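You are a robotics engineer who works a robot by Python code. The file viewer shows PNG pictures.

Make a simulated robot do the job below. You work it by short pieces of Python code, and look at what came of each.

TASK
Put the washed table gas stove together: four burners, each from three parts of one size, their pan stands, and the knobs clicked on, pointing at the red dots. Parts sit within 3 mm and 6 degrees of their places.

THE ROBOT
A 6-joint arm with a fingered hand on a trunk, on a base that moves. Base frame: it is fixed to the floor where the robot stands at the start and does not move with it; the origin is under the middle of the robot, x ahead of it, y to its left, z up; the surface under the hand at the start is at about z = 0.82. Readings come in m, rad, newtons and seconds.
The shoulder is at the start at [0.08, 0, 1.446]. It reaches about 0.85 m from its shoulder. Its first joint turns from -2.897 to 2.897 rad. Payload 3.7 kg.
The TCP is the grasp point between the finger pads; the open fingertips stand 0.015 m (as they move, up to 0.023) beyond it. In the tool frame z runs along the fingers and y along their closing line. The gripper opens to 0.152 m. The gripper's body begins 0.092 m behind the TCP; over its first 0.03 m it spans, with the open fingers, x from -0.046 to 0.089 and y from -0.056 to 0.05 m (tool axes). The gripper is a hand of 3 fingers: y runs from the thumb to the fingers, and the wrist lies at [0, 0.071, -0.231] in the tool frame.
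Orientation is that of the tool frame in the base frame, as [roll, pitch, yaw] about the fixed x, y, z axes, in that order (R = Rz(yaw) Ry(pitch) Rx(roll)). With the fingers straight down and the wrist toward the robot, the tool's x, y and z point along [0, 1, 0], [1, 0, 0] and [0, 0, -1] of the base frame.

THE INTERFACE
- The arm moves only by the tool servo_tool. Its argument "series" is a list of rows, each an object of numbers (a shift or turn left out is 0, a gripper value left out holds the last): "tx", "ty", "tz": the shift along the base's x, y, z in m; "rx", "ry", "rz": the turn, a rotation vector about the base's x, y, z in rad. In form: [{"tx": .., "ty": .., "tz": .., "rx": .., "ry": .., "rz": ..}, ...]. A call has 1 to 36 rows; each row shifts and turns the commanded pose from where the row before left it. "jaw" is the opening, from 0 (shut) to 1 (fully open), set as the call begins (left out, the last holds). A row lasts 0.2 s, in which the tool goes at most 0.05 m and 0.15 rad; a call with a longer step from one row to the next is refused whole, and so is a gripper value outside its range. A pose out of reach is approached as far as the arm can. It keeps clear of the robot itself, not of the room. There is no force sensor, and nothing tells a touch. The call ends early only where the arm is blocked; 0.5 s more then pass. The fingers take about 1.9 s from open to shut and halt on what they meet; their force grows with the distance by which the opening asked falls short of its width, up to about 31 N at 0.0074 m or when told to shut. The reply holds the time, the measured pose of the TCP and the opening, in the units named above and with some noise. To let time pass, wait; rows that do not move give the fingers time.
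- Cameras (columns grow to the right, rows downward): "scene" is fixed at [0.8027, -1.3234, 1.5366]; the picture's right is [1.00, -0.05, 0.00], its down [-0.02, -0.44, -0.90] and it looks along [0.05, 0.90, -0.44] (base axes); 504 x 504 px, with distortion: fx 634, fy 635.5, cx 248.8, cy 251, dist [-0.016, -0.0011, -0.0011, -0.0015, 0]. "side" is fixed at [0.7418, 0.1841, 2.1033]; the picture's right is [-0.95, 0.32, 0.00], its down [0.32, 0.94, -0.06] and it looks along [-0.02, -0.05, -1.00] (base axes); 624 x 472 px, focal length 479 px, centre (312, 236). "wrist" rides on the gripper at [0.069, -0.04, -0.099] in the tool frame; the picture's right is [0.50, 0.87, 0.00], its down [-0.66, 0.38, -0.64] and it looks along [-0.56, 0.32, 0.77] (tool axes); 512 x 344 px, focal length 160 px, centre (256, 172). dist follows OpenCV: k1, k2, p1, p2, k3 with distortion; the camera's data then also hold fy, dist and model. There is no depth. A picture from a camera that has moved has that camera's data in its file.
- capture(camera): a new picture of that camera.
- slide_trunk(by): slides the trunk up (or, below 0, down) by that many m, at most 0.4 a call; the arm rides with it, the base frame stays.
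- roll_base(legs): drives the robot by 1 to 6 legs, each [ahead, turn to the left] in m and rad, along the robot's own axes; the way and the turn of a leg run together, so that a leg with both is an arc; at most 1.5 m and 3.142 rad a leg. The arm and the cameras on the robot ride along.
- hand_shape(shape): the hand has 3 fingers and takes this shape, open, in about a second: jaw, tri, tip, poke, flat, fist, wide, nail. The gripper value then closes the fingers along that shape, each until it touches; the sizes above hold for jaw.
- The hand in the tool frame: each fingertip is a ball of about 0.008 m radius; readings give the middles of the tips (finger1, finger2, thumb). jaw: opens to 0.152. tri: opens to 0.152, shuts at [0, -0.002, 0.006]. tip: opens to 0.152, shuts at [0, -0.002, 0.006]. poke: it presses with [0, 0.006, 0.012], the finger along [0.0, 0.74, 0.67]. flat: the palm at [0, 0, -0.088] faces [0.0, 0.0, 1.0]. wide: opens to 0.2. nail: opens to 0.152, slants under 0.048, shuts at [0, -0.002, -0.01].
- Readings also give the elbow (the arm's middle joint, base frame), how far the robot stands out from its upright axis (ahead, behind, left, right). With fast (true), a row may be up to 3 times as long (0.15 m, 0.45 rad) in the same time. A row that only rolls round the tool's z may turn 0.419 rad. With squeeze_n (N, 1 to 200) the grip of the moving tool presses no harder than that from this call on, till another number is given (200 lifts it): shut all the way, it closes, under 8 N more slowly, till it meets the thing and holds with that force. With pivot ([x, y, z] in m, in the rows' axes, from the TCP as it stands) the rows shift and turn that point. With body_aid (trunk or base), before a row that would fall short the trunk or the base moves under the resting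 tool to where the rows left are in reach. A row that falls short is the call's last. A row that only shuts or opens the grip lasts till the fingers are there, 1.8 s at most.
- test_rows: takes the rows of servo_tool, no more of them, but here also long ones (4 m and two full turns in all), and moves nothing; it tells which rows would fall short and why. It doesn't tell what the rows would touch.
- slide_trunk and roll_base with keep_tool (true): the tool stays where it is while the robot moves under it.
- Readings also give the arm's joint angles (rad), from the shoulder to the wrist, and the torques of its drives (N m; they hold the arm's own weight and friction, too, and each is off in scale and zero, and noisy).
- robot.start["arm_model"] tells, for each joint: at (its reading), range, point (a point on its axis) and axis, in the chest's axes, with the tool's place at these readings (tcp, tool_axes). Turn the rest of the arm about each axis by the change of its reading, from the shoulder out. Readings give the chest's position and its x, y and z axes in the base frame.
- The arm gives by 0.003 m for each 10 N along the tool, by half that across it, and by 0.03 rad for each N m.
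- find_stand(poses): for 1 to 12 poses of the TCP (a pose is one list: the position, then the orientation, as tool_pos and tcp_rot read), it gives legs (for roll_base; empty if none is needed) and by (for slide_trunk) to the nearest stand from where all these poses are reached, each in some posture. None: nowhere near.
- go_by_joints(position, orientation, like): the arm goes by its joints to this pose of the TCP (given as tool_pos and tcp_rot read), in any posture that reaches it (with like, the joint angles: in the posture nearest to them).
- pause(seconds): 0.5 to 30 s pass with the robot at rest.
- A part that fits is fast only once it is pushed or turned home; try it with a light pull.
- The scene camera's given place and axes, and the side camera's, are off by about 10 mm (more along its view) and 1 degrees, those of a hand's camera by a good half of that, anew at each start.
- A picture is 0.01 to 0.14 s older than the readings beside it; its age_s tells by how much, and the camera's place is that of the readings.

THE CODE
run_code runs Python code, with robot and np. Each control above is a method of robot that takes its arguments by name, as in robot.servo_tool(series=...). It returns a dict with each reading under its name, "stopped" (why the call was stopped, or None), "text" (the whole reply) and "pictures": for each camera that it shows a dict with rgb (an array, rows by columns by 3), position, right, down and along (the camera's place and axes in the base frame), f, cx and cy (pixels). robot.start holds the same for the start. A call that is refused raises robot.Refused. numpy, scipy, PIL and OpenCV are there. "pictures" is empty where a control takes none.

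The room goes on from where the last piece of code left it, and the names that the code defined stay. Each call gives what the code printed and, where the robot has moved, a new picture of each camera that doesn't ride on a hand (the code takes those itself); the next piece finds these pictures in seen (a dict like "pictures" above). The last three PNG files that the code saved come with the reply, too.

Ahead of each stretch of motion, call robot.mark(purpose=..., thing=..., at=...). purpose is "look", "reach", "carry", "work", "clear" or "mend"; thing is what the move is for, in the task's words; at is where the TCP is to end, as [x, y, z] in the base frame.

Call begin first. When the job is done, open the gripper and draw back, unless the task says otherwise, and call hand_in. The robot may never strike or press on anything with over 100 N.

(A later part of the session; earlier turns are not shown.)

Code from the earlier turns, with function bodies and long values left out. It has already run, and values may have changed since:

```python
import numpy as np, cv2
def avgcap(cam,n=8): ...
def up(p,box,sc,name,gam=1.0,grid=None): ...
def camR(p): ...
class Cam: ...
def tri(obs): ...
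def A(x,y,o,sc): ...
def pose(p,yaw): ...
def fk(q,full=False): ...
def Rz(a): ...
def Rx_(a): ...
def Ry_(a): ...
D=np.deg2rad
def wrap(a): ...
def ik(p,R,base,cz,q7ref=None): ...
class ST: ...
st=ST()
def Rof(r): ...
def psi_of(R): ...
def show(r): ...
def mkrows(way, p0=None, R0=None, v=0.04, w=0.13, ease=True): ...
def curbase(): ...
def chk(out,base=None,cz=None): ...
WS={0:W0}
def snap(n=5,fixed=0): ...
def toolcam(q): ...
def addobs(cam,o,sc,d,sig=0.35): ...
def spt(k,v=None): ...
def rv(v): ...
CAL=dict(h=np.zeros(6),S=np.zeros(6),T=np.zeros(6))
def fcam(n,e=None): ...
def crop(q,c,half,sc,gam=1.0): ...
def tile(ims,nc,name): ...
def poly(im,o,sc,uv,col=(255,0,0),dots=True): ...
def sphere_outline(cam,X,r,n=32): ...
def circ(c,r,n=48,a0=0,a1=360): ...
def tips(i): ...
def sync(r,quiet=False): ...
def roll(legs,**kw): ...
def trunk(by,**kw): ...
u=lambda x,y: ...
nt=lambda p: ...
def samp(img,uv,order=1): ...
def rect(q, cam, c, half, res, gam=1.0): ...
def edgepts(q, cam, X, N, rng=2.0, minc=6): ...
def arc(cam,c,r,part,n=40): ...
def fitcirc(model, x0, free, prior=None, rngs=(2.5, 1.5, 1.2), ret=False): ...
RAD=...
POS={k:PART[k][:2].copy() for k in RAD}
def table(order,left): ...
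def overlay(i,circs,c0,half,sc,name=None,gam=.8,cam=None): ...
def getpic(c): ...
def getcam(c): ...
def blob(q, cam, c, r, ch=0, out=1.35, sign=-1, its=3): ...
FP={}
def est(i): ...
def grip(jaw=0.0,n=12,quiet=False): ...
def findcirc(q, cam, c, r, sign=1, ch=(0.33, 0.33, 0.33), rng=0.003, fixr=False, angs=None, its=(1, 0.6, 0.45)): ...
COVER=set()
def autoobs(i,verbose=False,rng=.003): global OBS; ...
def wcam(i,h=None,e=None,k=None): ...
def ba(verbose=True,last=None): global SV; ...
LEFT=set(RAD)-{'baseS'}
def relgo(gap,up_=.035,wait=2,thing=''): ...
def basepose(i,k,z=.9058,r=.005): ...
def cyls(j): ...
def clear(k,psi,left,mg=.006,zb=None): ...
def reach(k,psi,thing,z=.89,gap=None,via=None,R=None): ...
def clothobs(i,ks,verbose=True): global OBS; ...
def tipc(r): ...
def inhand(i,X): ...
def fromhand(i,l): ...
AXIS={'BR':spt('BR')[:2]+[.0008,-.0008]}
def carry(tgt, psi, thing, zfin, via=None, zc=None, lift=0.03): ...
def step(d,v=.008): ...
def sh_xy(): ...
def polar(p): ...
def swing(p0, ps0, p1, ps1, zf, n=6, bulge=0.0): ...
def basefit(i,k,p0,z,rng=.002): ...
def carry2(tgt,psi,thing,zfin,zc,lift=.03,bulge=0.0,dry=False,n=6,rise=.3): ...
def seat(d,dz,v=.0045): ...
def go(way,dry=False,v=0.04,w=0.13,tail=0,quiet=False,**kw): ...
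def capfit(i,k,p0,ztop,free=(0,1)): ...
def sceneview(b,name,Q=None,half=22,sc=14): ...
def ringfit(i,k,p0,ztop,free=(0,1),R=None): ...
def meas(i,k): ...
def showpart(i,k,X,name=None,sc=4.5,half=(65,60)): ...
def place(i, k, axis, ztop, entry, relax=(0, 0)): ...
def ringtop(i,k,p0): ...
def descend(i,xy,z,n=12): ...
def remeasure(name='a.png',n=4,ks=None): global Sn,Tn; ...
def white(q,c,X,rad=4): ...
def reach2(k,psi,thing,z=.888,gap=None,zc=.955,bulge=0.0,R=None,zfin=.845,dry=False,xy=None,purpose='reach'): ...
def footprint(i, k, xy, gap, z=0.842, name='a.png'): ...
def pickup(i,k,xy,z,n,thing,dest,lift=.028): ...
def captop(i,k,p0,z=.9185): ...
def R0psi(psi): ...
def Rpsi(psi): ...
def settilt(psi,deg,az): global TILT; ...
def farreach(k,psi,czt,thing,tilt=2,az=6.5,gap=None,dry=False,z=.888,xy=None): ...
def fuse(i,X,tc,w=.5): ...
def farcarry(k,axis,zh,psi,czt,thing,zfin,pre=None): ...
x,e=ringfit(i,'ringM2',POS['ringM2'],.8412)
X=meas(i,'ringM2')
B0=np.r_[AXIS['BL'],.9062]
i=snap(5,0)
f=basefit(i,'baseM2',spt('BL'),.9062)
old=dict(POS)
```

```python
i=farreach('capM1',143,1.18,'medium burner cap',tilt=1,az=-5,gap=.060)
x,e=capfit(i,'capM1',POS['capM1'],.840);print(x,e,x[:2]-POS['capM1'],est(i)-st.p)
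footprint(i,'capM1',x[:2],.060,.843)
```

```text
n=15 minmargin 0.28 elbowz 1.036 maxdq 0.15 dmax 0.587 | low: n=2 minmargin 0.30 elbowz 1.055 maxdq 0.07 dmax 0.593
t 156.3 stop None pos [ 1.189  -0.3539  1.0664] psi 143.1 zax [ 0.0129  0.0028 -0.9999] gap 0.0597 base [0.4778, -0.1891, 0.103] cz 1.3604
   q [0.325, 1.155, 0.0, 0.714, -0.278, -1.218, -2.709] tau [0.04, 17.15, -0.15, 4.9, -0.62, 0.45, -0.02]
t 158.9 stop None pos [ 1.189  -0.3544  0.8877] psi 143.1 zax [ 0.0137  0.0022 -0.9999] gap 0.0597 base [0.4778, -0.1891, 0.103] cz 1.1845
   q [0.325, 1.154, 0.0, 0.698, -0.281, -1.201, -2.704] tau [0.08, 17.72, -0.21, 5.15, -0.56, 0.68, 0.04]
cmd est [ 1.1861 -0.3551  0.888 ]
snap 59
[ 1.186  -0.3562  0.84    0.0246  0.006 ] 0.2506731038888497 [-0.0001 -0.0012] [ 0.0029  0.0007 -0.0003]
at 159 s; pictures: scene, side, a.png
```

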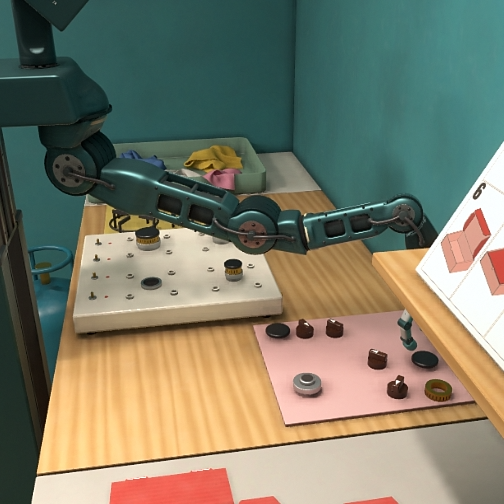

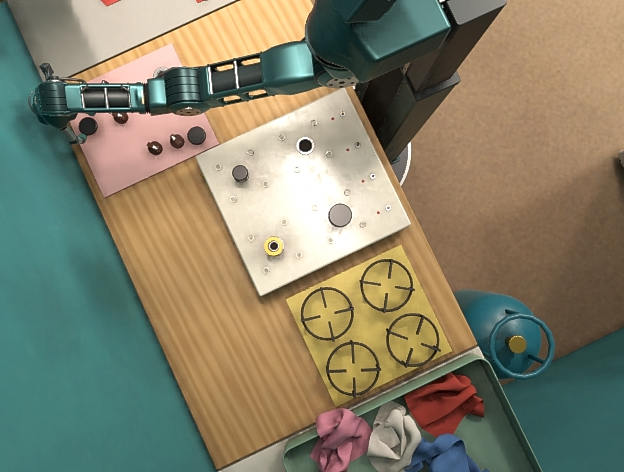

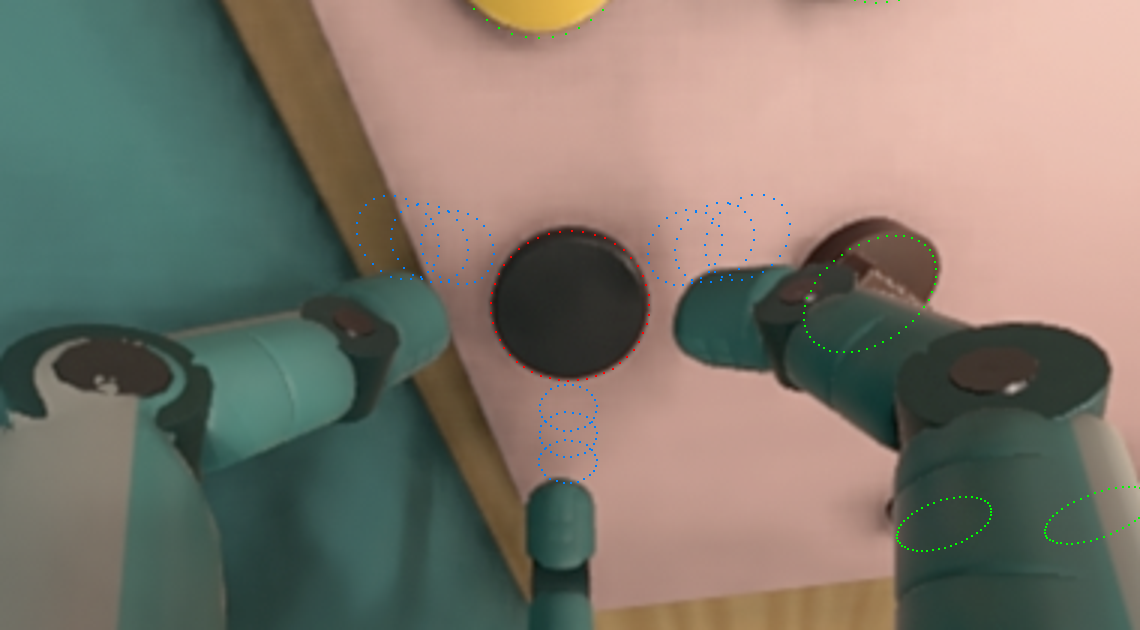

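```python
i,HOLD=pickup(i,'capM1',x[:2],.8422,10,'',None)
assert HOLD[2]<.0048
LEFT.discard('capM1');AX=AXIS['BLr']-[.0007,0]
i=farcarry('capM1',AX,.934,185,1.36,'medium burner cap',.922)
X=meas(i,'capM1');print(inhand(i,X),tipc(st.r));B0=np.r_[AXIS['BLr'],.9118]
overlay(i,[(X-[0,0,.001],.0246),(X-[0,0,.006],.0246),(B0,.0227),(B0-[0,0,.013],.0227)],X,(70,60),5,'a.png');
```

```text
t 159.9 stop None pos [ 1.1857 -0.3566  0.8445] psi 143.1 zax [ 0.0141 -0.0006 -0.9999] gap 0.0601 base [0.4778, -0.1891, 0.103] cz 1.1847
   q [0.328, 1.112, 0.0, 0.623, -0.295, -1.086, -2.672] tau [-0.15, 14.62, 0.42, 3.65, -0.15, 0.31, 0.23]
tips [[0.0286, 0.0157, 0.0059], [-0.0266, 0.0146, 0.006], [-0.0001, -0.0296, 0.0064]] gap 0.0452
snap 60
seen [0.0015 0.0016 0.003 ] tips [0.0013 0.0013 0.0309] hold [0.0015 0.0016 0.003 ] est-cmd [0.0013 0.0019 0.0008]
t 164.1 stop None pos [ 1.1868 -0.3554  1.0147] psi 143.1 zax [ 0.0125  0.0006 -0.9999] gap 0.0456 base [0.4778, -0.1891, 0.103] cz 1.3547
   q [0.326, 1.107, 0.0, 0.641, -0.295, -1.098, -2.674] tau [0.6, 18.77, 0.08, 5.36, -0.53, 0.49, -0.09]
cmd est [ 1.1845 -0.3565  1.0176]
n=16 minmargin 0.25 elbowz 1.031 maxdq 0.16 dmax 0.592
t 167.7 stop None pos [0.8179 0.116  0.9342] psi -174.9 zax [ 0.0142  0.0053 -0.9999] gap 0.0455 base [0.4778, -0.1891, 0.103] cz 1.3547
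   q [-0.899, 0.241, 0.0, 1.981, -0.545, -1.709, -2.45] tau [0.8, 9.44, -0.25, 4.34, -0.53, 0.56, -0.03]
snap 61
['BL_br', 'FL_fr', 'dot2']
pose corr [-0.9867  0.2028 -0.7518  0.0891 -0.211   0.9682] est-cmd [ 0.0019  0.001  -0.0006]
[0.0018 0.0011 0.003 ] [0.001  0.0011 0.0307]
at 168 s; pictures: scene, side, b.png, a.png
```

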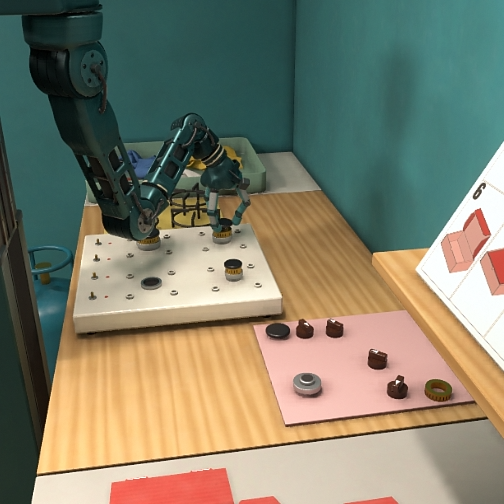

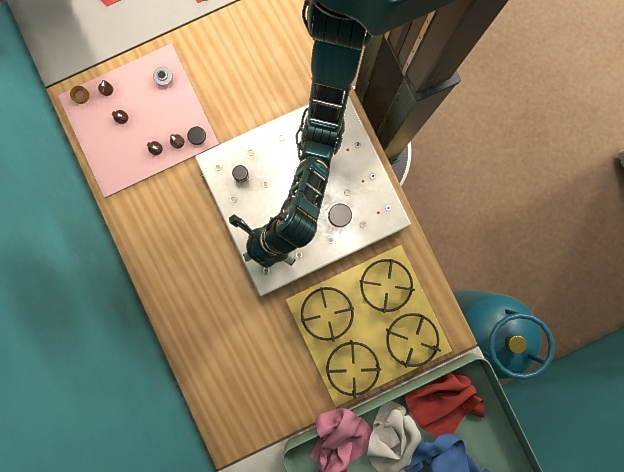

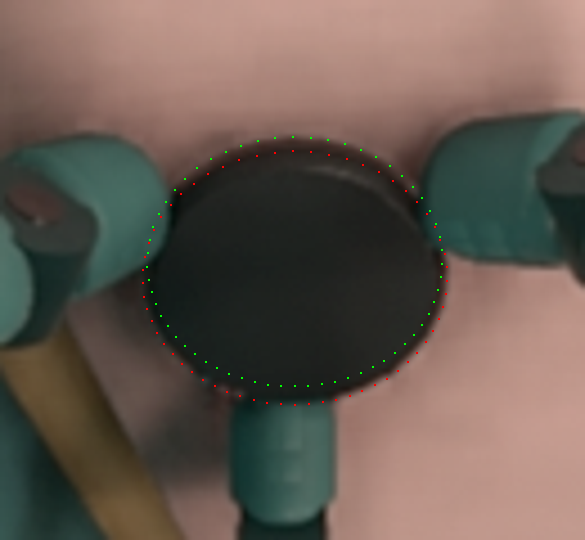

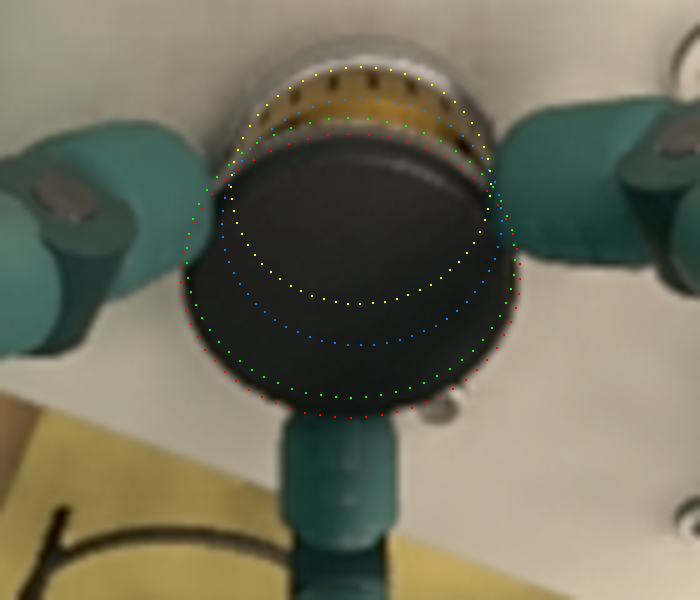

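```python
def meas(i,k):
    X=fromhand(i,HOLD)
    if k[:4]=='base': return basefit(i,k,X,X[2])[0]
    if k[:4]=='ring': return ringfit(i,k,X,X[2])[0][:3]
    c=wcam(i);m=lambda x:[(WS[i],c,[x[0],x[1],X[2]-.001],RAD[k],(95,160)),(WS[i],c,[x[0],x[1],X[2]-.001],RAD[k],(200,265))]
    x,e=fitcirc(m,X[:2],(0,1),rngs=(2,1.2));print('  cap fit vs rigid',(x-X[:2])*1000);return np.r_[(x+X[:2])/2,X[2]]
i,ok=place(i,'capM1',AX,.9176,.006,relax=(.0005,.0008))
```

```text
cap fit vs rigid [ 0.6637 -0.41  ]
hover corr [-0.0022 -0.0008] err [0.0014 0.0002] above entry 0.006848941885783005
t 168.4 stop None pos [0.8153 0.1159 0.9289] psi -174.9 zax [ 0.0142  0.0053 -0.9999] gap 0.0455 base [0.4778, -0.1891, 0.103] cz 1.3547
   q [-0.902, 0.236, 0.0, 1.976, -0.546, -1.702, -2.442] tau [0.29, 9.07, -0.41, 4.72, -0.81, 0.51, 0.01]
snap 62
pose corr [ 0.2086  0.534   1.427  -0.0736  0.2622  0.6926] est [0.8155 0.1164 0.9303]
  cap fit vs rigid [ 0.641  -0.3652]
near corr [-0.0008 -0.0011] above entry 0.0037287109736170495 err [0.0018 0.0019 0.0002]
t 169.7 stop None pos [0.8138 0.1157 0.921 ] psi -174.9 zax [ 0.0122  0.0051 -0.9999] gap 0.0454 base [0.4778, -0.1891, 0.103] cz 1.3552
   q [-0.902, 0.22, 0.0, 1.958, -0.545, -1.672, -2.424] tau [0.29, 7.9, 0.08, 4.14, -0.57, 0.42, 0.08]
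snap 63
est [0.8151 0.1156 0.9205] est-cmd [0.0019 0.0018 0.0006] tips [0.001  0.0011 0.0307]
  cap fit vs rigid [ 0.4592 -0.1648]
seated [0.8139 0.1139 0.9175] corr [-0.0003 -0.0003] px [0.0052 0.1582] dtau [ 0.   -1.17  0.49 -0.58  0.24 -0.09  0.07]
at 170 s; pictures: scene, side, a.png
```

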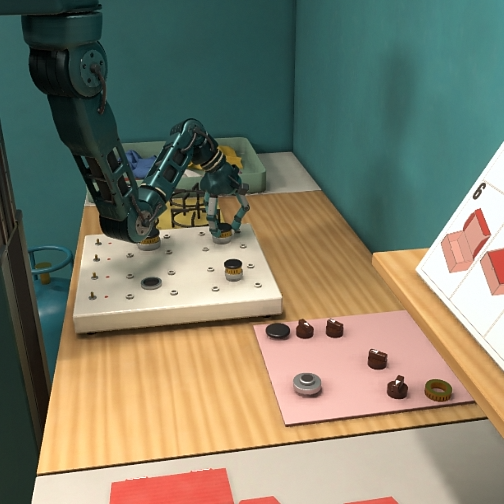

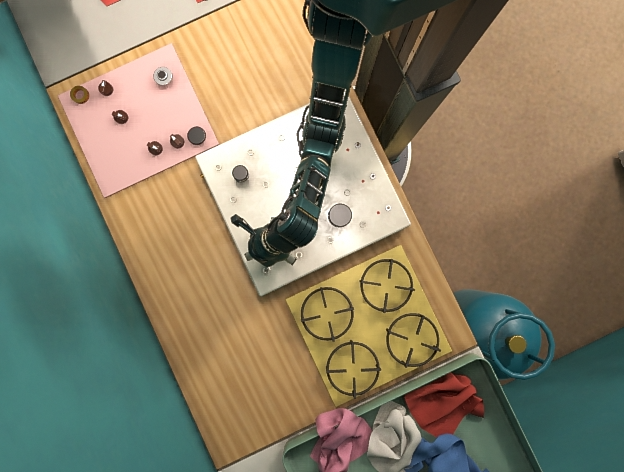

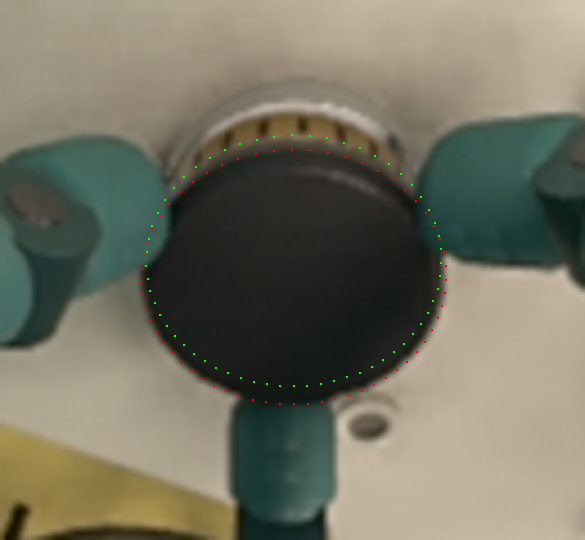

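```python
robot.mark(purpose='clear',thing='medium burner cap',at=[float(v) for v in st.p+[0,0,.108]])
r=robot.servo_tool(series=[dict(tx=0.0)]*2,jaw=.064/.152);sync(r)
trunk(0.108)
i=snap(5,0);print(autoobs(i));ba(False);x,e=captop(i,'capM1',AX,.918);print('cap rel socket',x[:2]-spt('BL')[:2],e);up(WS[i],(156,40,356,200),4,'b.png')
old=dict(POS);POS.update(remeasure(None,3));assert max(np.linalg.norm(POS[k]-old[k]) for k in LEFT)<.001
TILT=np.eye(3)
i=reach2('baseM1',120,'medium burner base',z=.893,gap=.061,zc=1.03)
f=basefit(i,'baseM1',POS['baseM1'],FP['baseL'][2]-.0005,.003);print(f[0],f[1:3],f[0][:2]-POS['baseM1'],est(i)-st.p)
footprint(i,'baseM1',f[0][:2],.061,.847)
p0=np.r_[POS['baseM1'],.877];w=swing(p0,120,spt('FR'),160,lambda f:min(.952,.877+.3*f) if f<1 else .93)+[(np.r_[spt('FR')[:2],.897],None)]
print(chk(mkrows(w,p0,Rpsi(120))[1]));print(robot.test_rows(series=mkrows(w,v=.048,w=.145)[0])['text'])
```

```text
t 171.0 stop None pos [0.8148 0.1153 0.9197] psi -175.0 zax [ 0.015   0.0073 -0.9999] gap 0.0638 base [0.4778, -0.1891, 0.103] cz 1.3551
   q [-0.902, 0.22, 0.0, 1.957, -0.543, -1.67, -2.424] tau [0.54, 8.1, -0.59, 4.32, -0.67, 0.58, 0.03]
t 172.9 stop None pos [0.8145 0.1148 1.0264] psi -175.0 zax [ 0.015   0.0073 -0.9999] gap 0.0638 base [0.4778, -0.1891, 0.103] cz 1.4639
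   q [-0.902, 0.216, 0.0, 1.948, -0.543, -1.662, -2.417] tau [0.26, 9.24, -0.2, 4.48, -0.7, 0.36, 0.0]
cmd est [0.8132 0.1138 1.0279]
snap 64
['BL_bl', 'BL_br', 'BL_fl', 'BL_fr', 'FL_bl', 'FR_bl', 'FR_fl', 'dot1']
cap rel socket [0.0013 0.0004] 0.08794192854227827
baseM1 [ 0.9533 -0.4181] moved mm [-0.1  0.1] 0.0
capM2 [ 0.919 -0.237] moved mm [-0.1  0. ] 0.2
knobA [ 1.1119 -0.4366] moved mm [-0.   0.1] 0.47
knobB [ 1.097  -0.3513] moved mm [-0.1  0.1] 0.6
knobC [ 0.9743 -0.2396] moved mm [-0.1  0. ] 0.5
knobD [ 1.0353 -0.2406] moved mm [-0.1  0. ] 0.5
ringM1 [ 1.1826 -0.4447] moved mm [-0.1  0.1] 0.4
n=14 minmargin 0.34 elbowz 1.137 maxdq 0.13 dmax 0.526
t 176.2 stop None pos [ 0.9549 -0.4194  0.8968] psi 120.3 zax [-0.0035  0.0021 -1.    ] gap 0.0632 base [0.4778, -0.1891, 0.103] cz 1.4639
   q [0.552, 0.319, 0.0, 1.288, -0.428, -1.044, -2.44] tau [-0.18, 10.68, -0.54, 5.32, -0.76, 0.38, -0.03]
snap 65
[ 0.9538 -0.4184  0.8541] (np.float64(0.010023070514869899), np.float64(1.0)) [ 0.0005 -0.0003] [ 0.0016 -0.0013  0.0038]
n=15 minmargin 0.26 elbowz 1.121 maxdq 0.21 dmax 0.537
would fall short: row 11, 12, 13 (row 11: the arm would meet the robot's body; short by 0.037 m and 0.07 rad; another posture of the arm reaches the last pose; with body_aid the robot looks for a place from which the rows are in reach)
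fingertips at the last pose, as now bent (base frame): [[0.627, -0.129, 0.891], [0.65, -0.065, 0.891], [0.695, -0.118, 0.891]]
at 176 s; pictures: scene, side, b.png, a.png
```

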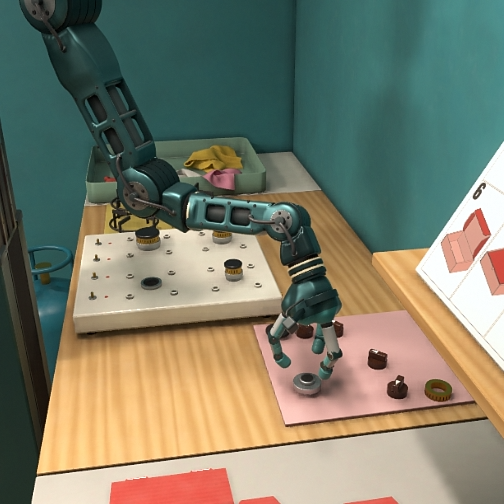

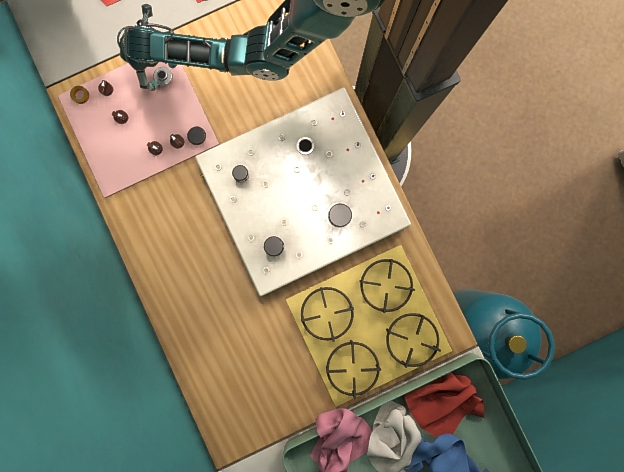

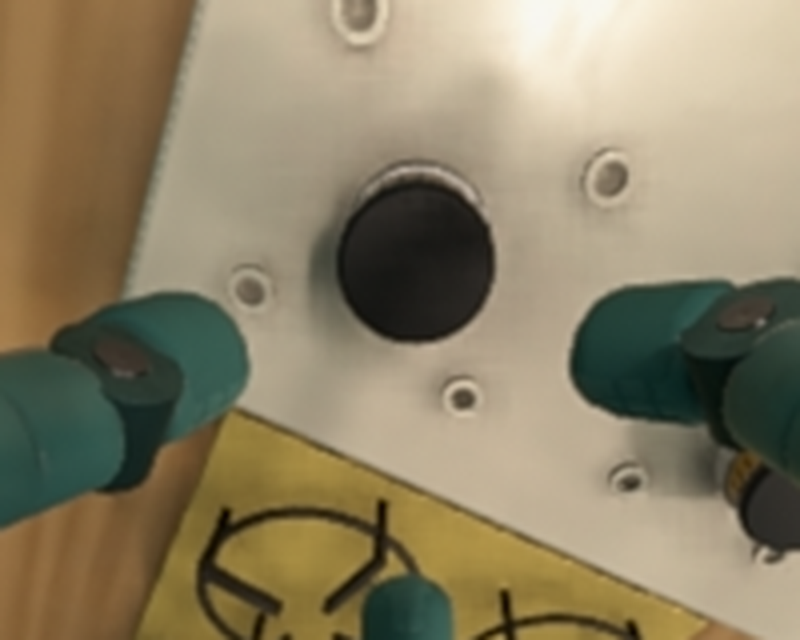

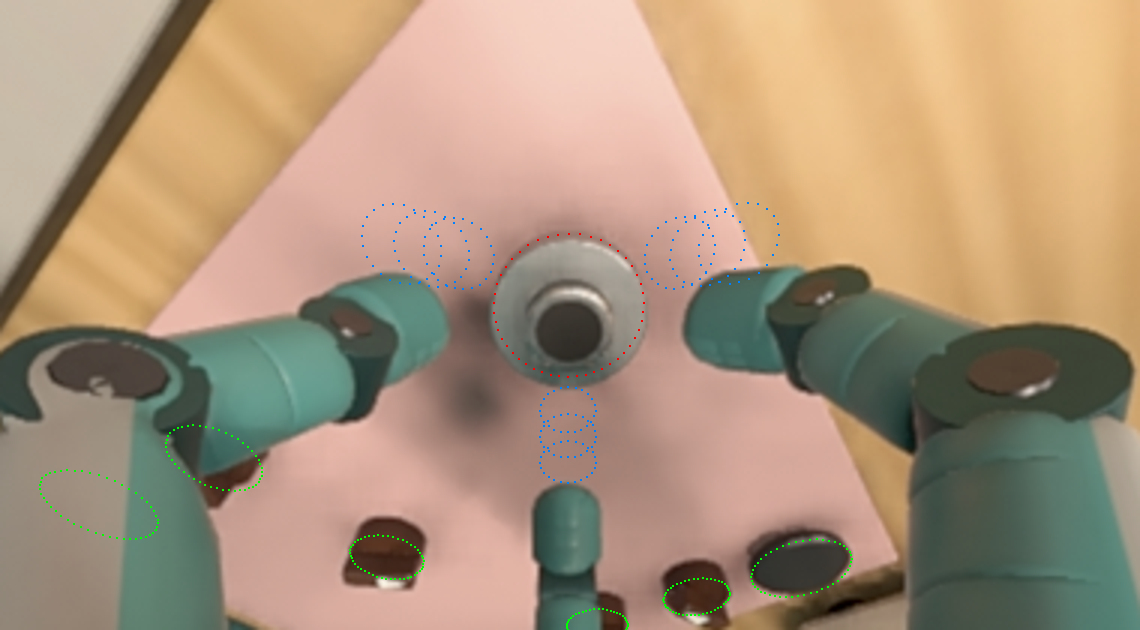

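```python
rows,out=mkrows(w,v=.048,w=.145);B,cz=curbase()
print([(j,)+tuple(np.round(nt(ik(p,R,B,cz)['el'])[:2],3).tolist()) for j,(p,R) in enumerate(out)][8:])
def pol(r,a,z): return np.r_[sh_xy()+r*np.array([np.cos(D(a)),np.sin(D(a))]),z]
def frpath(p0,ps0,tgt,ps1,zc):
    r0,a0=polar(p0)
    return [(pol(r0*.75+.25*.22,a0*.75+.25*20,min(zc,p0[2]+.06)),Rpsi(ps0*.75+.25*140)),(pol(.5*r0+.11,.5*a0+10,zc),Rpsi(.5*ps0+70)),(pol(.225,22,zc),Rpsi(145)),(pol(.185,39,zc),Rpsi(152)),(pol(.15,44,zc-.003),Rpsi(ps1)),(np.r_[tgt[:2],tgt[2]+.016],Rpsi(ps1)),(np.array(tgt),Rpsi(ps1))]
for ps1 in (155,165):
    w=frpath(p0,120,np.r_[spt('FR')[:2],.915],ps1,.955)+[(np.r_[spt('FR')[:2],.897],None)]
    rows,out=mkrows(w,v=.04,w=.145);print(chk(out));print([(j,)+tuple(np.round(nt(ik(p,R,B,cz)['el'])[:2],3).tolist()) for j,(p,R) in enumerate(out)][8:])
    print(robot.test_rows(series=rows)['text'].split('\n')[0])
```

```text
[(8, 0.492, -0.255), (9, 0.468, -0.275), (10, 0.451, -0.307), (11, 0.447, -0.351), (12, 0.467, -0.387), (13, 0.468, -0.386)]
n=16 minmargin 0.18 elbowz 1.121 maxdq 0.20 dmax 0.526
[(8, 0.525, -0.244), (9, 0.502, -0.251), (10, 0.487, -0.264), (11, 0.48, -0.28), (12, 0.477, -0.302), (13, 0.481, -0.326), (14, 0.478, -0.362), (15, 0.469, -0.381), (16, 0.469, -0.38)]
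every row is in reach
n=17 minmargin 0.19 elbowz 1.121 maxdq 0.21 dmax 0.526
[(8, 0.529, -0.243), (9, 0.506, -0.249), (10, 0.49, -0.261), (11, 0.482, -0.275), (12, 0.476, -0.296), (13, 0.482, -0.316), (14, 0.477, -0.345), (15, 0.473, -0.375), (16, 0.464, -0.392), (17, 0.465, -0.391)]
every row is in reach
at 176 s; pictures: scene, side
```

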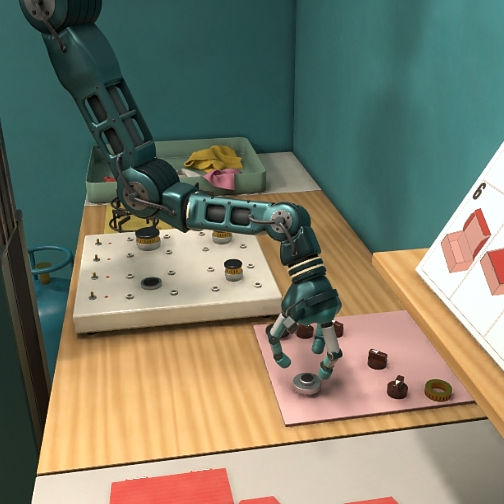

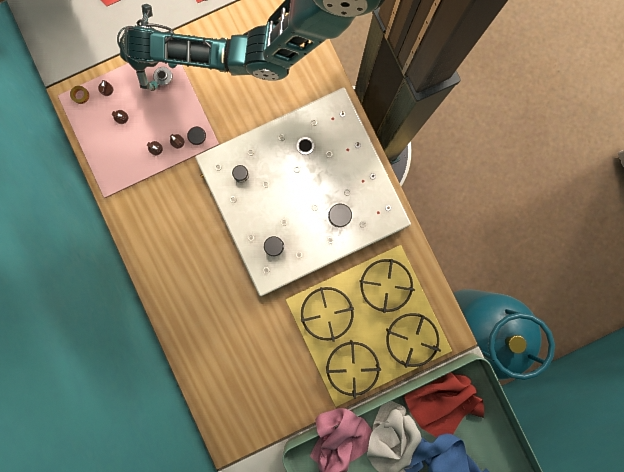

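```python
i,HOLD=pickup(i,'baseM1',f[0][:2],.8462,12,'',None);LEFT.discard('baseM1')
def frcarry(k,axis,zh,thing,zfin,lift=.03,zc=.957,ps1=155,p0=None):
    ps0=psi_of(st.R)%360;tgt=np.r_[axis-(Rpsi(ps1)@HOLD)[:2],zh];p0=st.p+[0,0,lift]
    way=([(p0,None)] if lift else [])+frpath(p0,ps0,tgt,ps1,zc);v=([.025] if lift else [])+[.048,.048,.045,.035,.03,.025,.014]
    rows,out=mkrows(way,v=v,w=.145);s_=chk(out);t_=robot.test_rows(series=rows)['text'].split('\n')[0];print(s_,t_);assert t_.startswith('every')
    robot.mark(purpose='carry',thing=thing,at=[float(tgt[0]),float(tgt[1]),float(zfin)])
    go(way,v=v,w=.145);assert abs(tipc(st.r)[2]-(RAD[k]+.006))<.002
    i=snap(6,0);print(autoobs(i));ba(False);print('pose corr',CAL.get(i,np.zeros(6))*1000,'est-cmd',est(i)-st.p);return i
i=frcarry('baseM1',spt('FR')[:2],.917,'medium burner base',.898)
X=meas(i,'baseM1');print(inhand(i,X),tipc(st.r));overlay(i,[(X,.0101),(X-[0,0,.007],.0247),(spt('FR'),.0168)],X,(170,100),3,'a.png');
```

```text
t 177.4 stop None pos [ 0.9549 -0.4165  0.8465] psi 120.3 zax [-0.0043 -0.0006 -1.    ] gap 0.0632 base [0.4778, -0.1891, 0.103] cz 1.4639
   q [0.546, 0.351, 0.0, 1.051, -0.499, -0.86, -2.321] tau [-0.17, 10.58, -0.51, 4.75, -0.67, 0.43, 0.11]
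tips [[0.0271, 0.0158, 0.0055], [-0.026, 0.0149, 0.0062], [0.0001, -0.0291, 0.0053]] gap 0.0452
snap 66
seen [ 0.0021  0.0013 -0.0077] tips [0.0008 0.0011 0.0302] hold [ 0.0017  0.0015 -0.0071] est-cmd [0.0019 0.0014 0.0002]
n=17 minmargin 0.14 elbowz 1.121 maxdq 0.19 dmax 0.557 every row is in reach
t 182.6 stop None pos [ 0.6597 -0.105   0.9187] psi 155.1 zax [-0.0002 -0.0043 -1.    ] gap 0.0446 base [0.4778, -0.1891, 0.103] cz 1.4639
   q [-1.124, -0.548, 0.0, 2.225, -0.703, -1.714, -1.573] tau [0.69, -1.84, -0.06, 4.74, -0.93, 0.05, 0.02]
snap 67
['BR_fr', 'FR_bl', 'FR_br', 'FR_fl', 'FR_fr', 'dot0', 'dot1']
pose corr [ 0.5567  1.3239 -0.9077  0.2542  0.9169 -0.5072] est-cmd [0.0017 0.0009 0.0008]
[ 0.001   0.0012 -0.0071] [0.0005 0.0009 0.03  ]
at 183 s; pictures: scene, side, b.png, a.png
```

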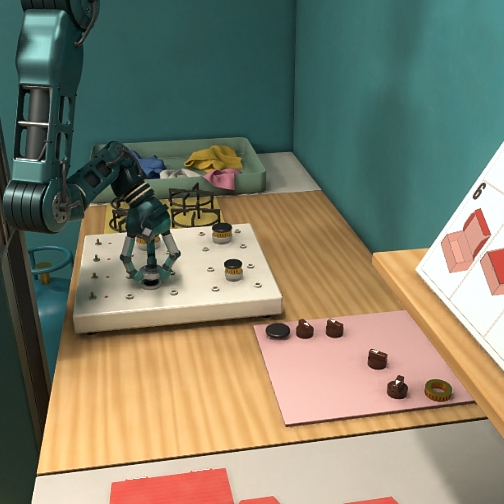

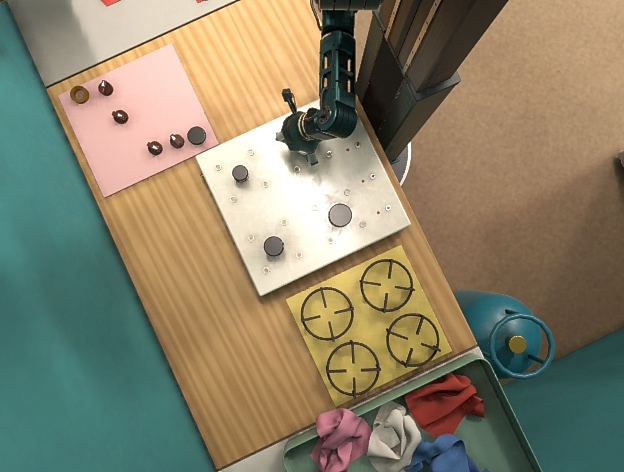

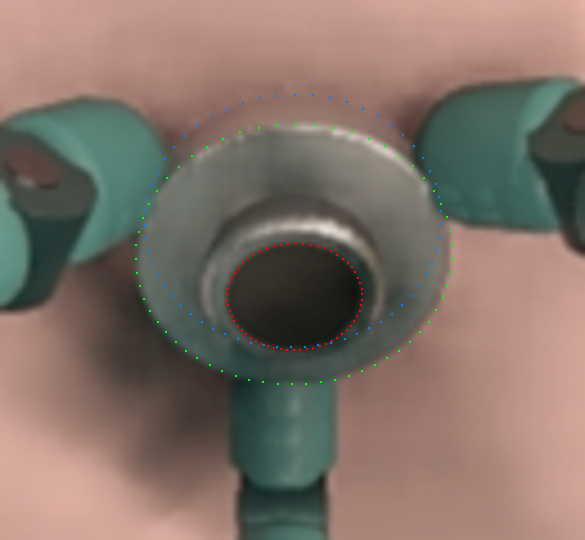

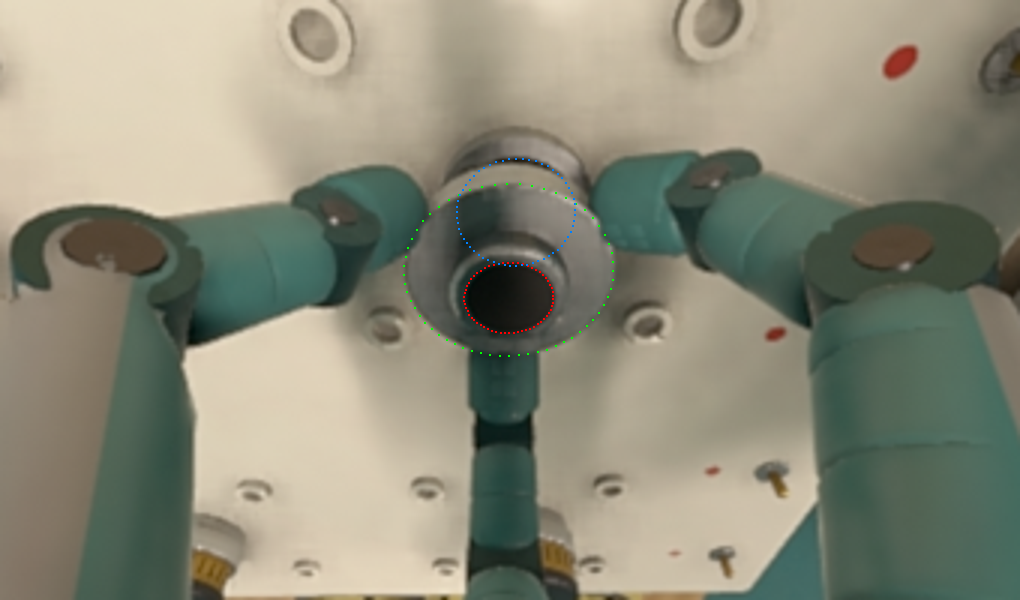

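```python
HOLD=fuse(i,X,tipc(st.r),.3)
i,ok=place(i,'baseM1',spt('FR')[:2],.9056,.008,relax=(.0013,.001))
```

```text
hover corr [-0.0024 -0.0014] err [ 0.0004 -0.0001] above entry 0.011171584666612618
t 183.5 stop None pos [ 0.6567 -0.1045  0.9101] psi 155.1 zax [-0.0002 -0.0043 -1.    ] gap 0.0446 base [0.4778, -0.1891, 0.103] cz 1.4639
   q [-1.141, -0.552, 0.0, 2.194, -0.7, -1.696, -1.536] tau [-0.04, -0.55, -0.54, 4.47, -0.91, 0.09, 0.03]
snap 68
pose corr [ 1.0178 -0.3544 -1.0347  0.1925  0.9494 -0.3943] est [ 0.6577 -0.1049  0.9091]
near corr [ 0.0001 -0.0002] above entry 0.0024446177657523396 err [0.0013 0.0012 0.0002]
t 184.8 stop None pos [ 0.6596 -0.1046  0.9004] psi 155.1 zax [-0.0002 -0.0043 -1.    ] gap 0.0446 base [0.4778, -0.1891, 0.103] cz 1.4639
   q [-1.134, -0.55, 0.0, 2.154, -0.698, -1.663, -1.517] tau [0.79, -1.67, -0.57, 4.84, -0.87, 0.06, -0.03]
snap 69
est [ 0.6585 -0.1049  0.8988] est-cmd [0.002  0.0013 0.0009] tips [0.0005 0.0009 0.03  ]
seated [ 0.6571 -0.1052  0.9057] corr [-0.0007 -0.0002] px [-0.0308 -0.0379] dtau [ 0.83 -1.12 -0.03  0.37  0.04 -0.03 -0.06]
at 185 s; pictures: scene, side, a.png
```

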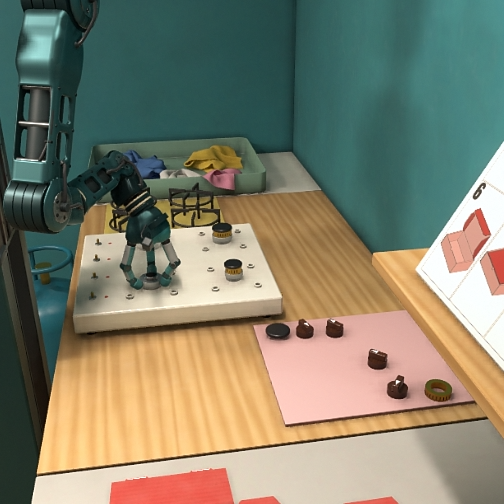

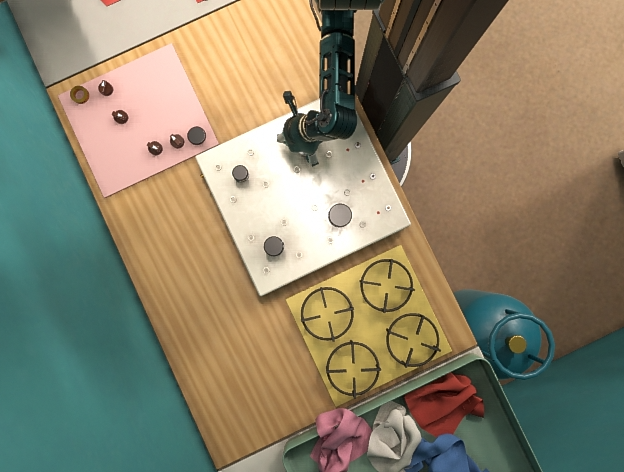

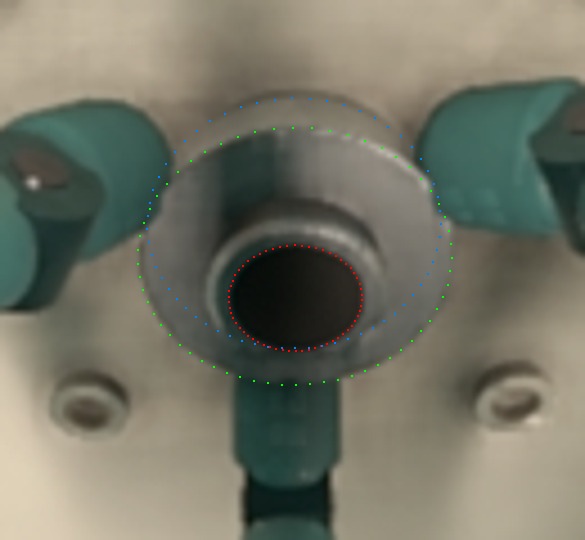

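```python
COVER.add('FR');relgo(.061,up_=.035,thing='medium burner base')
i=snap(5,0);print(autoobs(i));ba(False);f=basefit(i,'baseM1',spt('FR'),.9060);print('rel socket',f[0]-spt('FR'),f[1:3]);AXIS['FR']=f[0][:2].copy();showpart(i,'baseM1',f[0],'b.png',4,(45,45))
old=dict(POS);POS.update(remeasure(None,3));assert max(np.linalg.norm(POS[k]-old[k]) for k in LEFT)<.001
B,cz=curbase()
for psi in (139,142,145):
  for tl in (3,4):
    settilt(psi,tl,-23)
    print(psi,tl,round(clear('ringM1',psi,LEFT,.005)*1000),[(czt,)+tuple((lambda o:(round(o['d'],3),round(o['mar'],2),round(o['el'][2],2)) if o else None)(ik(np.r_[POS['ringM1'],z],Rpsi(psi),B,czt)) for z in (.843,.89)) for czt in (1.12,1.15)])
```

```text
t 187.0 stop None pos [ 0.6583 -0.1058  0.9341] psi 155.1 zax [-0.0002 -0.0043 -1.    ] gap 0.0627 base [0.4778, -0.1891, 0.103] cz 1.4639
   q [-1.131, -0.559, 0.0, 2.292, -0.71, -1.761, -1.602] tau [0.56, -1.79, -0.41, 4.1, -0.97, 0.06, -0.07]
snap 70
['BR_fr', 'FR_bl', 'FR_br', 'FR_fl', 'FR_fr', 'dot0', 'dot1']
rel socket [0.0008 0.0002 0.0181] (np.float64(0.00983687359740829), np.float64(0.9375))
capM2 [ 0.919 -0.237] moved mm [-0. -0.] 0.24
knobA [ 1.112  -0.4364] moved mm [0.1 0.2] 0.38
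knobB [ 1.0971 -0.3513] moved mm [0. 0.] 0.6
knobC [ 0.9743 -0.2396] moved mm [0. 0.] 0.5
knobD [ 1.0354 -0.2406] moved mm [0.  0.1] 0.5
ringM1 [ 1.1827 -0.4447] moved mm [ 0. -0.] 0.4
139 3 4 [(1.12, (np.float64(0.602), np.float64(0.26), np.float64(1.05)), (np.float64(0.6), np.float64(0.23), np.float64(1.07))), (1.15, (np.float64(0.605), np.float64(0.3), np.float64(1.08)), (np.float64(0.601), np.float64(0.25), np.float64(1.09)))]
139 4 4 [(1.12, (np.float64(0.598), np.float64(0.25), np.float64(1.04)), (np.float64(0.596), np.float64(0.23), np.float64(1.06))), (1.15, (np.float64(0.602), np.float64(0.28), np.float64(1.06)), (np.float64(0.597), np.float64(0.24), np.float64(1.08)))]
142 3 7 [(1.12, (np.float64(0.601), np.float64(0.19), np.float64(1.05)), (np.float64(0.599), np.float64(0.17), np.float64(1.07))), (1.15, (np.float64(0.604), np.float64(0.22), np.float64(1.08)), (np.float64(0.6), np.float64(0.18), np.float64(1.08)))]
142 4 7 [(1.12, (np.float64(0.597), np.float64(0.19), np.float64(1.04)), (np.float64(0.595), np.float64(0.17), np.float64(1.06))), (1.15, (np.float64(0.601), np.float64(0.21), np.float64(1.06)), (np.float64(0.596), np.float64(0.18), np.float64(1.07)))]
145 3 10 [(1.12, (np.float64(0.6), np.float64(0.13), np.float64(1.05)), (np.float64(0.598), np.float64(0.11), np.float64(1.07))), (1.15, (np.float64(0.603), np.float64(0.15), np.float64(1.07)), (np.float64(0.599), np.float64(0.12), np.float64(1.08)))]
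145 4 10 [(1.12, (np.float64(0.596), np.float64(0.12), np.float64(1.03)), (np.float64(0.594), np.float64(0.1), np.float64(1.05))), (1.15, (np.float64(0.6), np.float64(0.14), np.float64(1.06)), (np.float64(0.595), np.float64(0.12), np.float64(1.07)))]
at 187 s; pictures: scene, side, b.png
```

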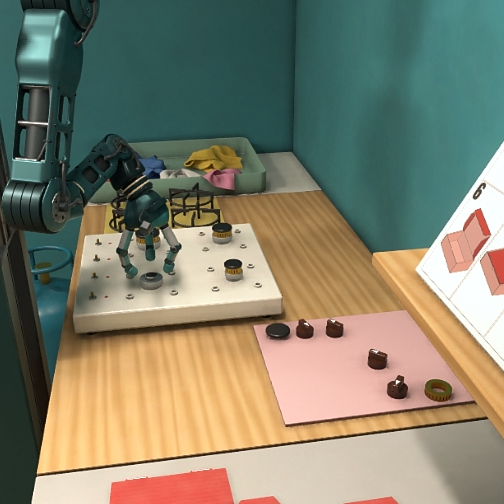

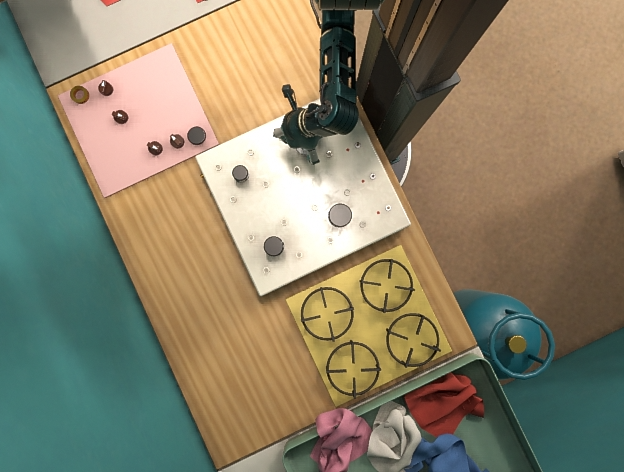

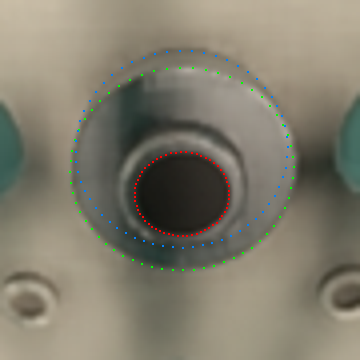

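```python
settilt(143,3.5,-23);mid=pol(.60,-17,.99)
def frout(zc=.957): return [(pol(.15,44,zc),R0psi(155)),(pol(.185,39,zc),R0psi(152)),(pol(.225,22,zc),R0psi(145))]
way=frout()+[(pol(.34,0,.965),R0psi(140)),(pol(.47,-11,.975),R0psi(140)),(mid,Rpsi(141))];v=[.03,.035,.045,.048,.048,.048]
rows,out=mkrows(way,v=v,w=.145);t_=robot.test_rows(series=rows)['text'].split('\n')[0];print(chk(out),t_)
B,cz=curbase();print([(round(c_,2),round(ik(mid,Rpsi(141),B,c_)['mar'],2),round(ik(mid,Rpsi(141),B,c_)['el'][2],2)) for c_ in np.linspace(cz,1.125,5)])
w2=[(np.r_[POS['ringM1']-.3*(POS['ringM1']-mid[:2]),.91],Rpsi(143)),(np.r_[POS['ringM1'],.888],Rpsi(143))]
print(chk(mkrows(w2,mid,Rpsi(141))[1],cz=1.125));assert t_.startswith('every')
robot.mark(purpose='reach',thing='medium burner ring',at=[*map(float,POS['ringM1']),.844])
go(way,v=v,w=.145,jaw=.057/.152)
trunk(float(1.125-cz),keep_tool=True)
```

```text
n=15 minmargin 0.14 elbowz 1.121 maxdq 0.24 dmax 0.577 every row is in reach
[(np.float64(1.46), np.float64(0.41), np.float64(1.24)), (np.float64(1.38), np.float64(0.3), np.float64(1.16)), (np.float64(1.29), np.float64(0.23), np.float64(1.1)), (np.float64(1.21), np.float64(0.18), np.float64(1.06)), (np.float64(1.12), np.float64(0.14), np.float64(1.03))]
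n=5 minmargin 0.14 elbowz 1.027 maxdq 0.21 dmax 0.597
t 190.6 stop None pos [ 1.1337 -0.3574  0.993 ] psi 141.1 zax [ 0.0556 -0.0243 -0.9982] gap 0.0572 base [0.4778, -0.1891, 0.103] cz 1.4642
   q [0.344, 0.768, 0.0, 0.84, -0.356, -0.927, -2.587] tau [-0.25, 14.92, 0.04, 4.96, -0.62, 0.68, 0.07]
t 196.3 stop None pos [ 1.1349 -0.3587  0.9918] psi 141.1 zax [ 0.0556 -0.0243 -0.9982] gap 0.0572 base [0.4778, -0.1891, 0.103] cz 1.1242
   q [0.344, 1.216, 0.0, 1.239, -0.288, -1.735, -2.854] tau [0.19, 16.53, -0.06, 3.99, -0.41, 0.69, -0.02]
cmd est [ 1.1311 -0.3563  0.99  ]
at 196 s; pictures: scene, side
```

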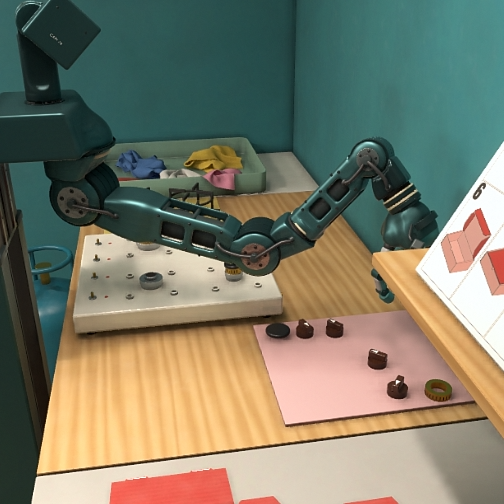

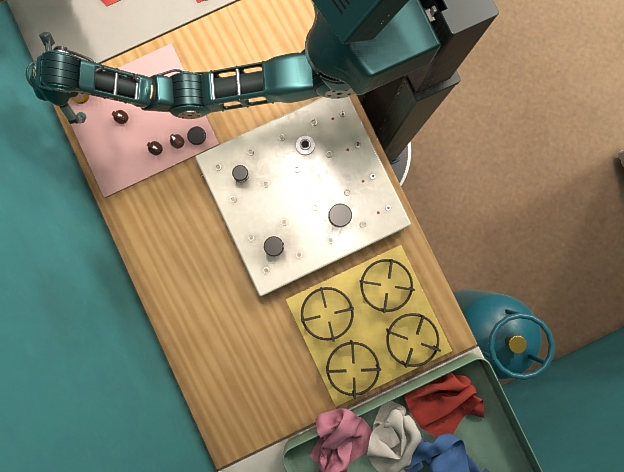

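```python
st.p=np.array([1.1338,-.3575,.9918])
w2=[(np.r_[POS['ringM1']-.3*(POS['ringM1']-mid[:2]),.91],Rpsi(143)),(np.r_[POS['ringM1'],.888],Rpsi(143))]
go(w2,v=.035);i=snap(5,0)
x,e=ringfit(i,'ringM1',POS['ringM1'],.8412);print(x,e,x[:2]-POS['ringM1'],est(i)-st.p)
footprint(i,'ringM1',x[:2],.057,.844)
```

```text
t 198.0 stop None pos [ 1.182  -0.4446  0.8863] psi 143.1 zax [ 0.0548 -0.0211 -0.9983] gap 0.0572 base [0.4778, -0.1891, 0.103] cz 1.1242
   q [0.469, 1.283, 0.0, 0.616, -0.19, -1.169, -2.855] tau [0.19, 18.47, -0.33, 4.96, -0.63, 0.76, 0.04]
snap 71
[ 1.1826 -0.4457  0.8412  0.0227  0.013   0.0144] 0.2989544361435162 [-0.    -0.001] [-0.0007  0.0001 -0.0017]
at 198 s; pictures: scene, side, a.png
```

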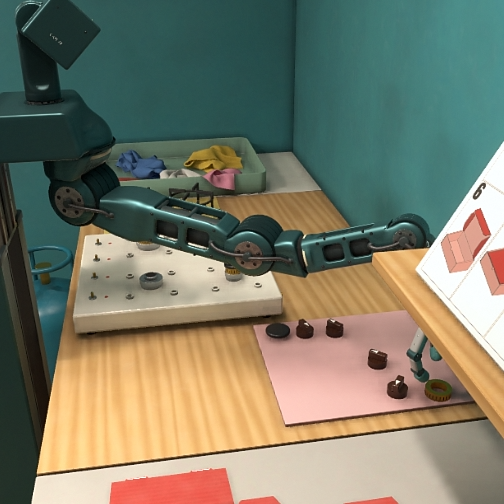

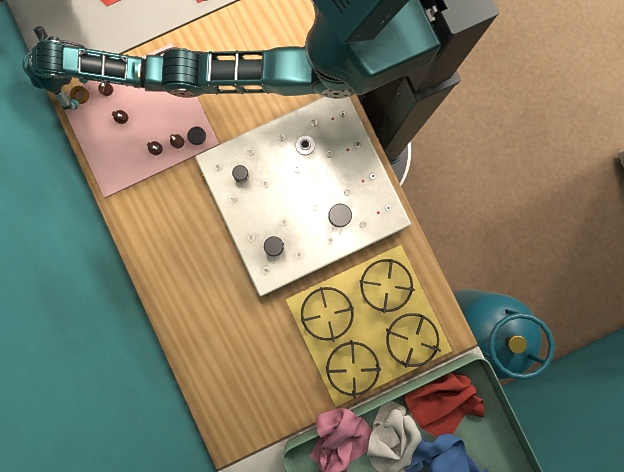

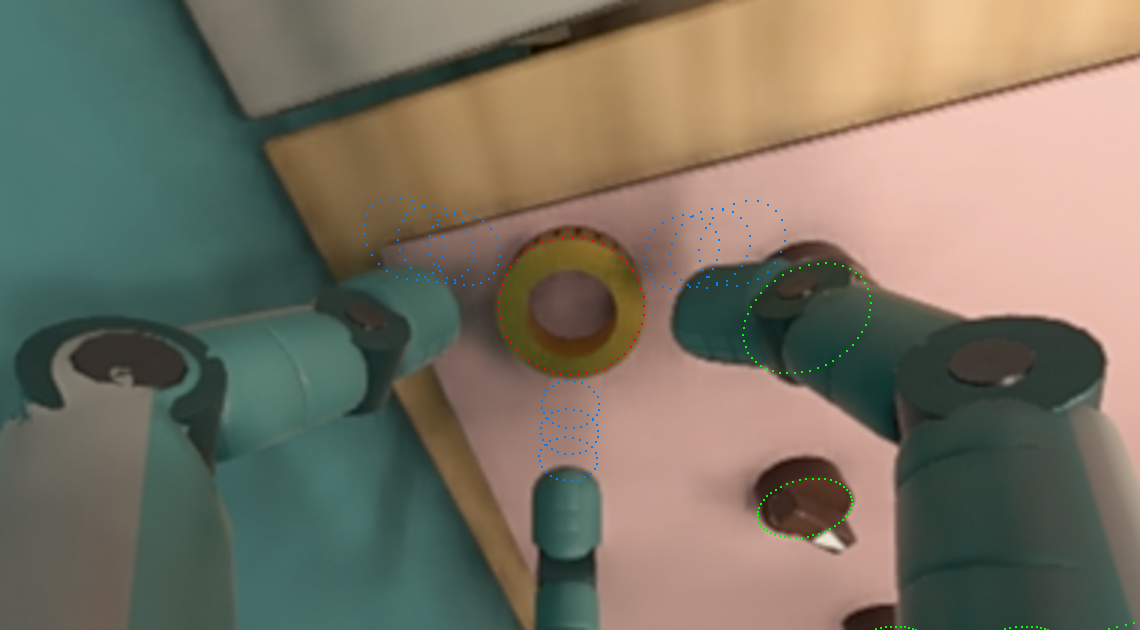

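```python
i,HOLD=pickup(i,'ringM1',x[:2],.8448,12,'',None);LEFT.discard('ringM1')
robot.mark(purpose='carry',thing='medium burner ring',at=[*map(float,AXIS['FR']),.914])
way=[(st.p+[0,0,.04],None),(np.r_[POS['ringM1']-.3*(POS['ringM1']-mid[:2]),.915],Rpsi(143)),(mid,Rpsi(141))]
print(chk(mkrows(way)[1]));go(way,v=[.02,.035,.04]);print(tipc(st.r))
i=snap(4,0);X=meas(i,'ringM1');print(inhand(i,X));showpart(i,'ringM1',X,'a.png');
```

```text
t 199.2 stop None pos [ 1.1833 -0.4471  0.8458] psi 143.1 zax [ 0.0564 -0.0223 -0.9982] gap 0.0577 base [0.4778, -0.1891, 0.103] cz 1.1243
   q [0.471, 1.251, 0.0, 0.531, -0.201, -1.052, -2.831] tau [-0.06, 16.99, -0.55, 5.12, -0.39, 0.6, 0.0]
tips [[0.0251, 0.0148, 0.0067], [-0.0238, 0.0141, 0.0057], [0.0, -0.0266, 0.0064]] gap 0.0381
snap 72
seen [0.     0.0019 0.0044] tips [0.0008 0.0012 0.0278] hold [0.0005 0.0016 0.0037] est-cmd [ 0.0002 -0.0014  0.0009]
n=6 minmargin 0.14 elbowz 1.028 maxdq 0.22 dmax 0.600
t 202.5 stop None pos [ 1.1265 -0.3586  0.9891] psi 141.0 zax [ 0.0553 -0.0216 -0.9982] gap 0.0388 base [0.4778, -0.1891, 0.103] cz 1.1242
   q [0.346, 1.192, 0.0, 1.286, -0.288, -1.761, -2.859] tau [-0.12, 17.83, -0.5, 4.25, -0.62, 0.61, -0.01]
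[0.0008 0.0012 0.0278]
snap 73
[0.0003 0.0018 0.0037]
at 202 s; pictures: scene, side, b.png, a.png
```

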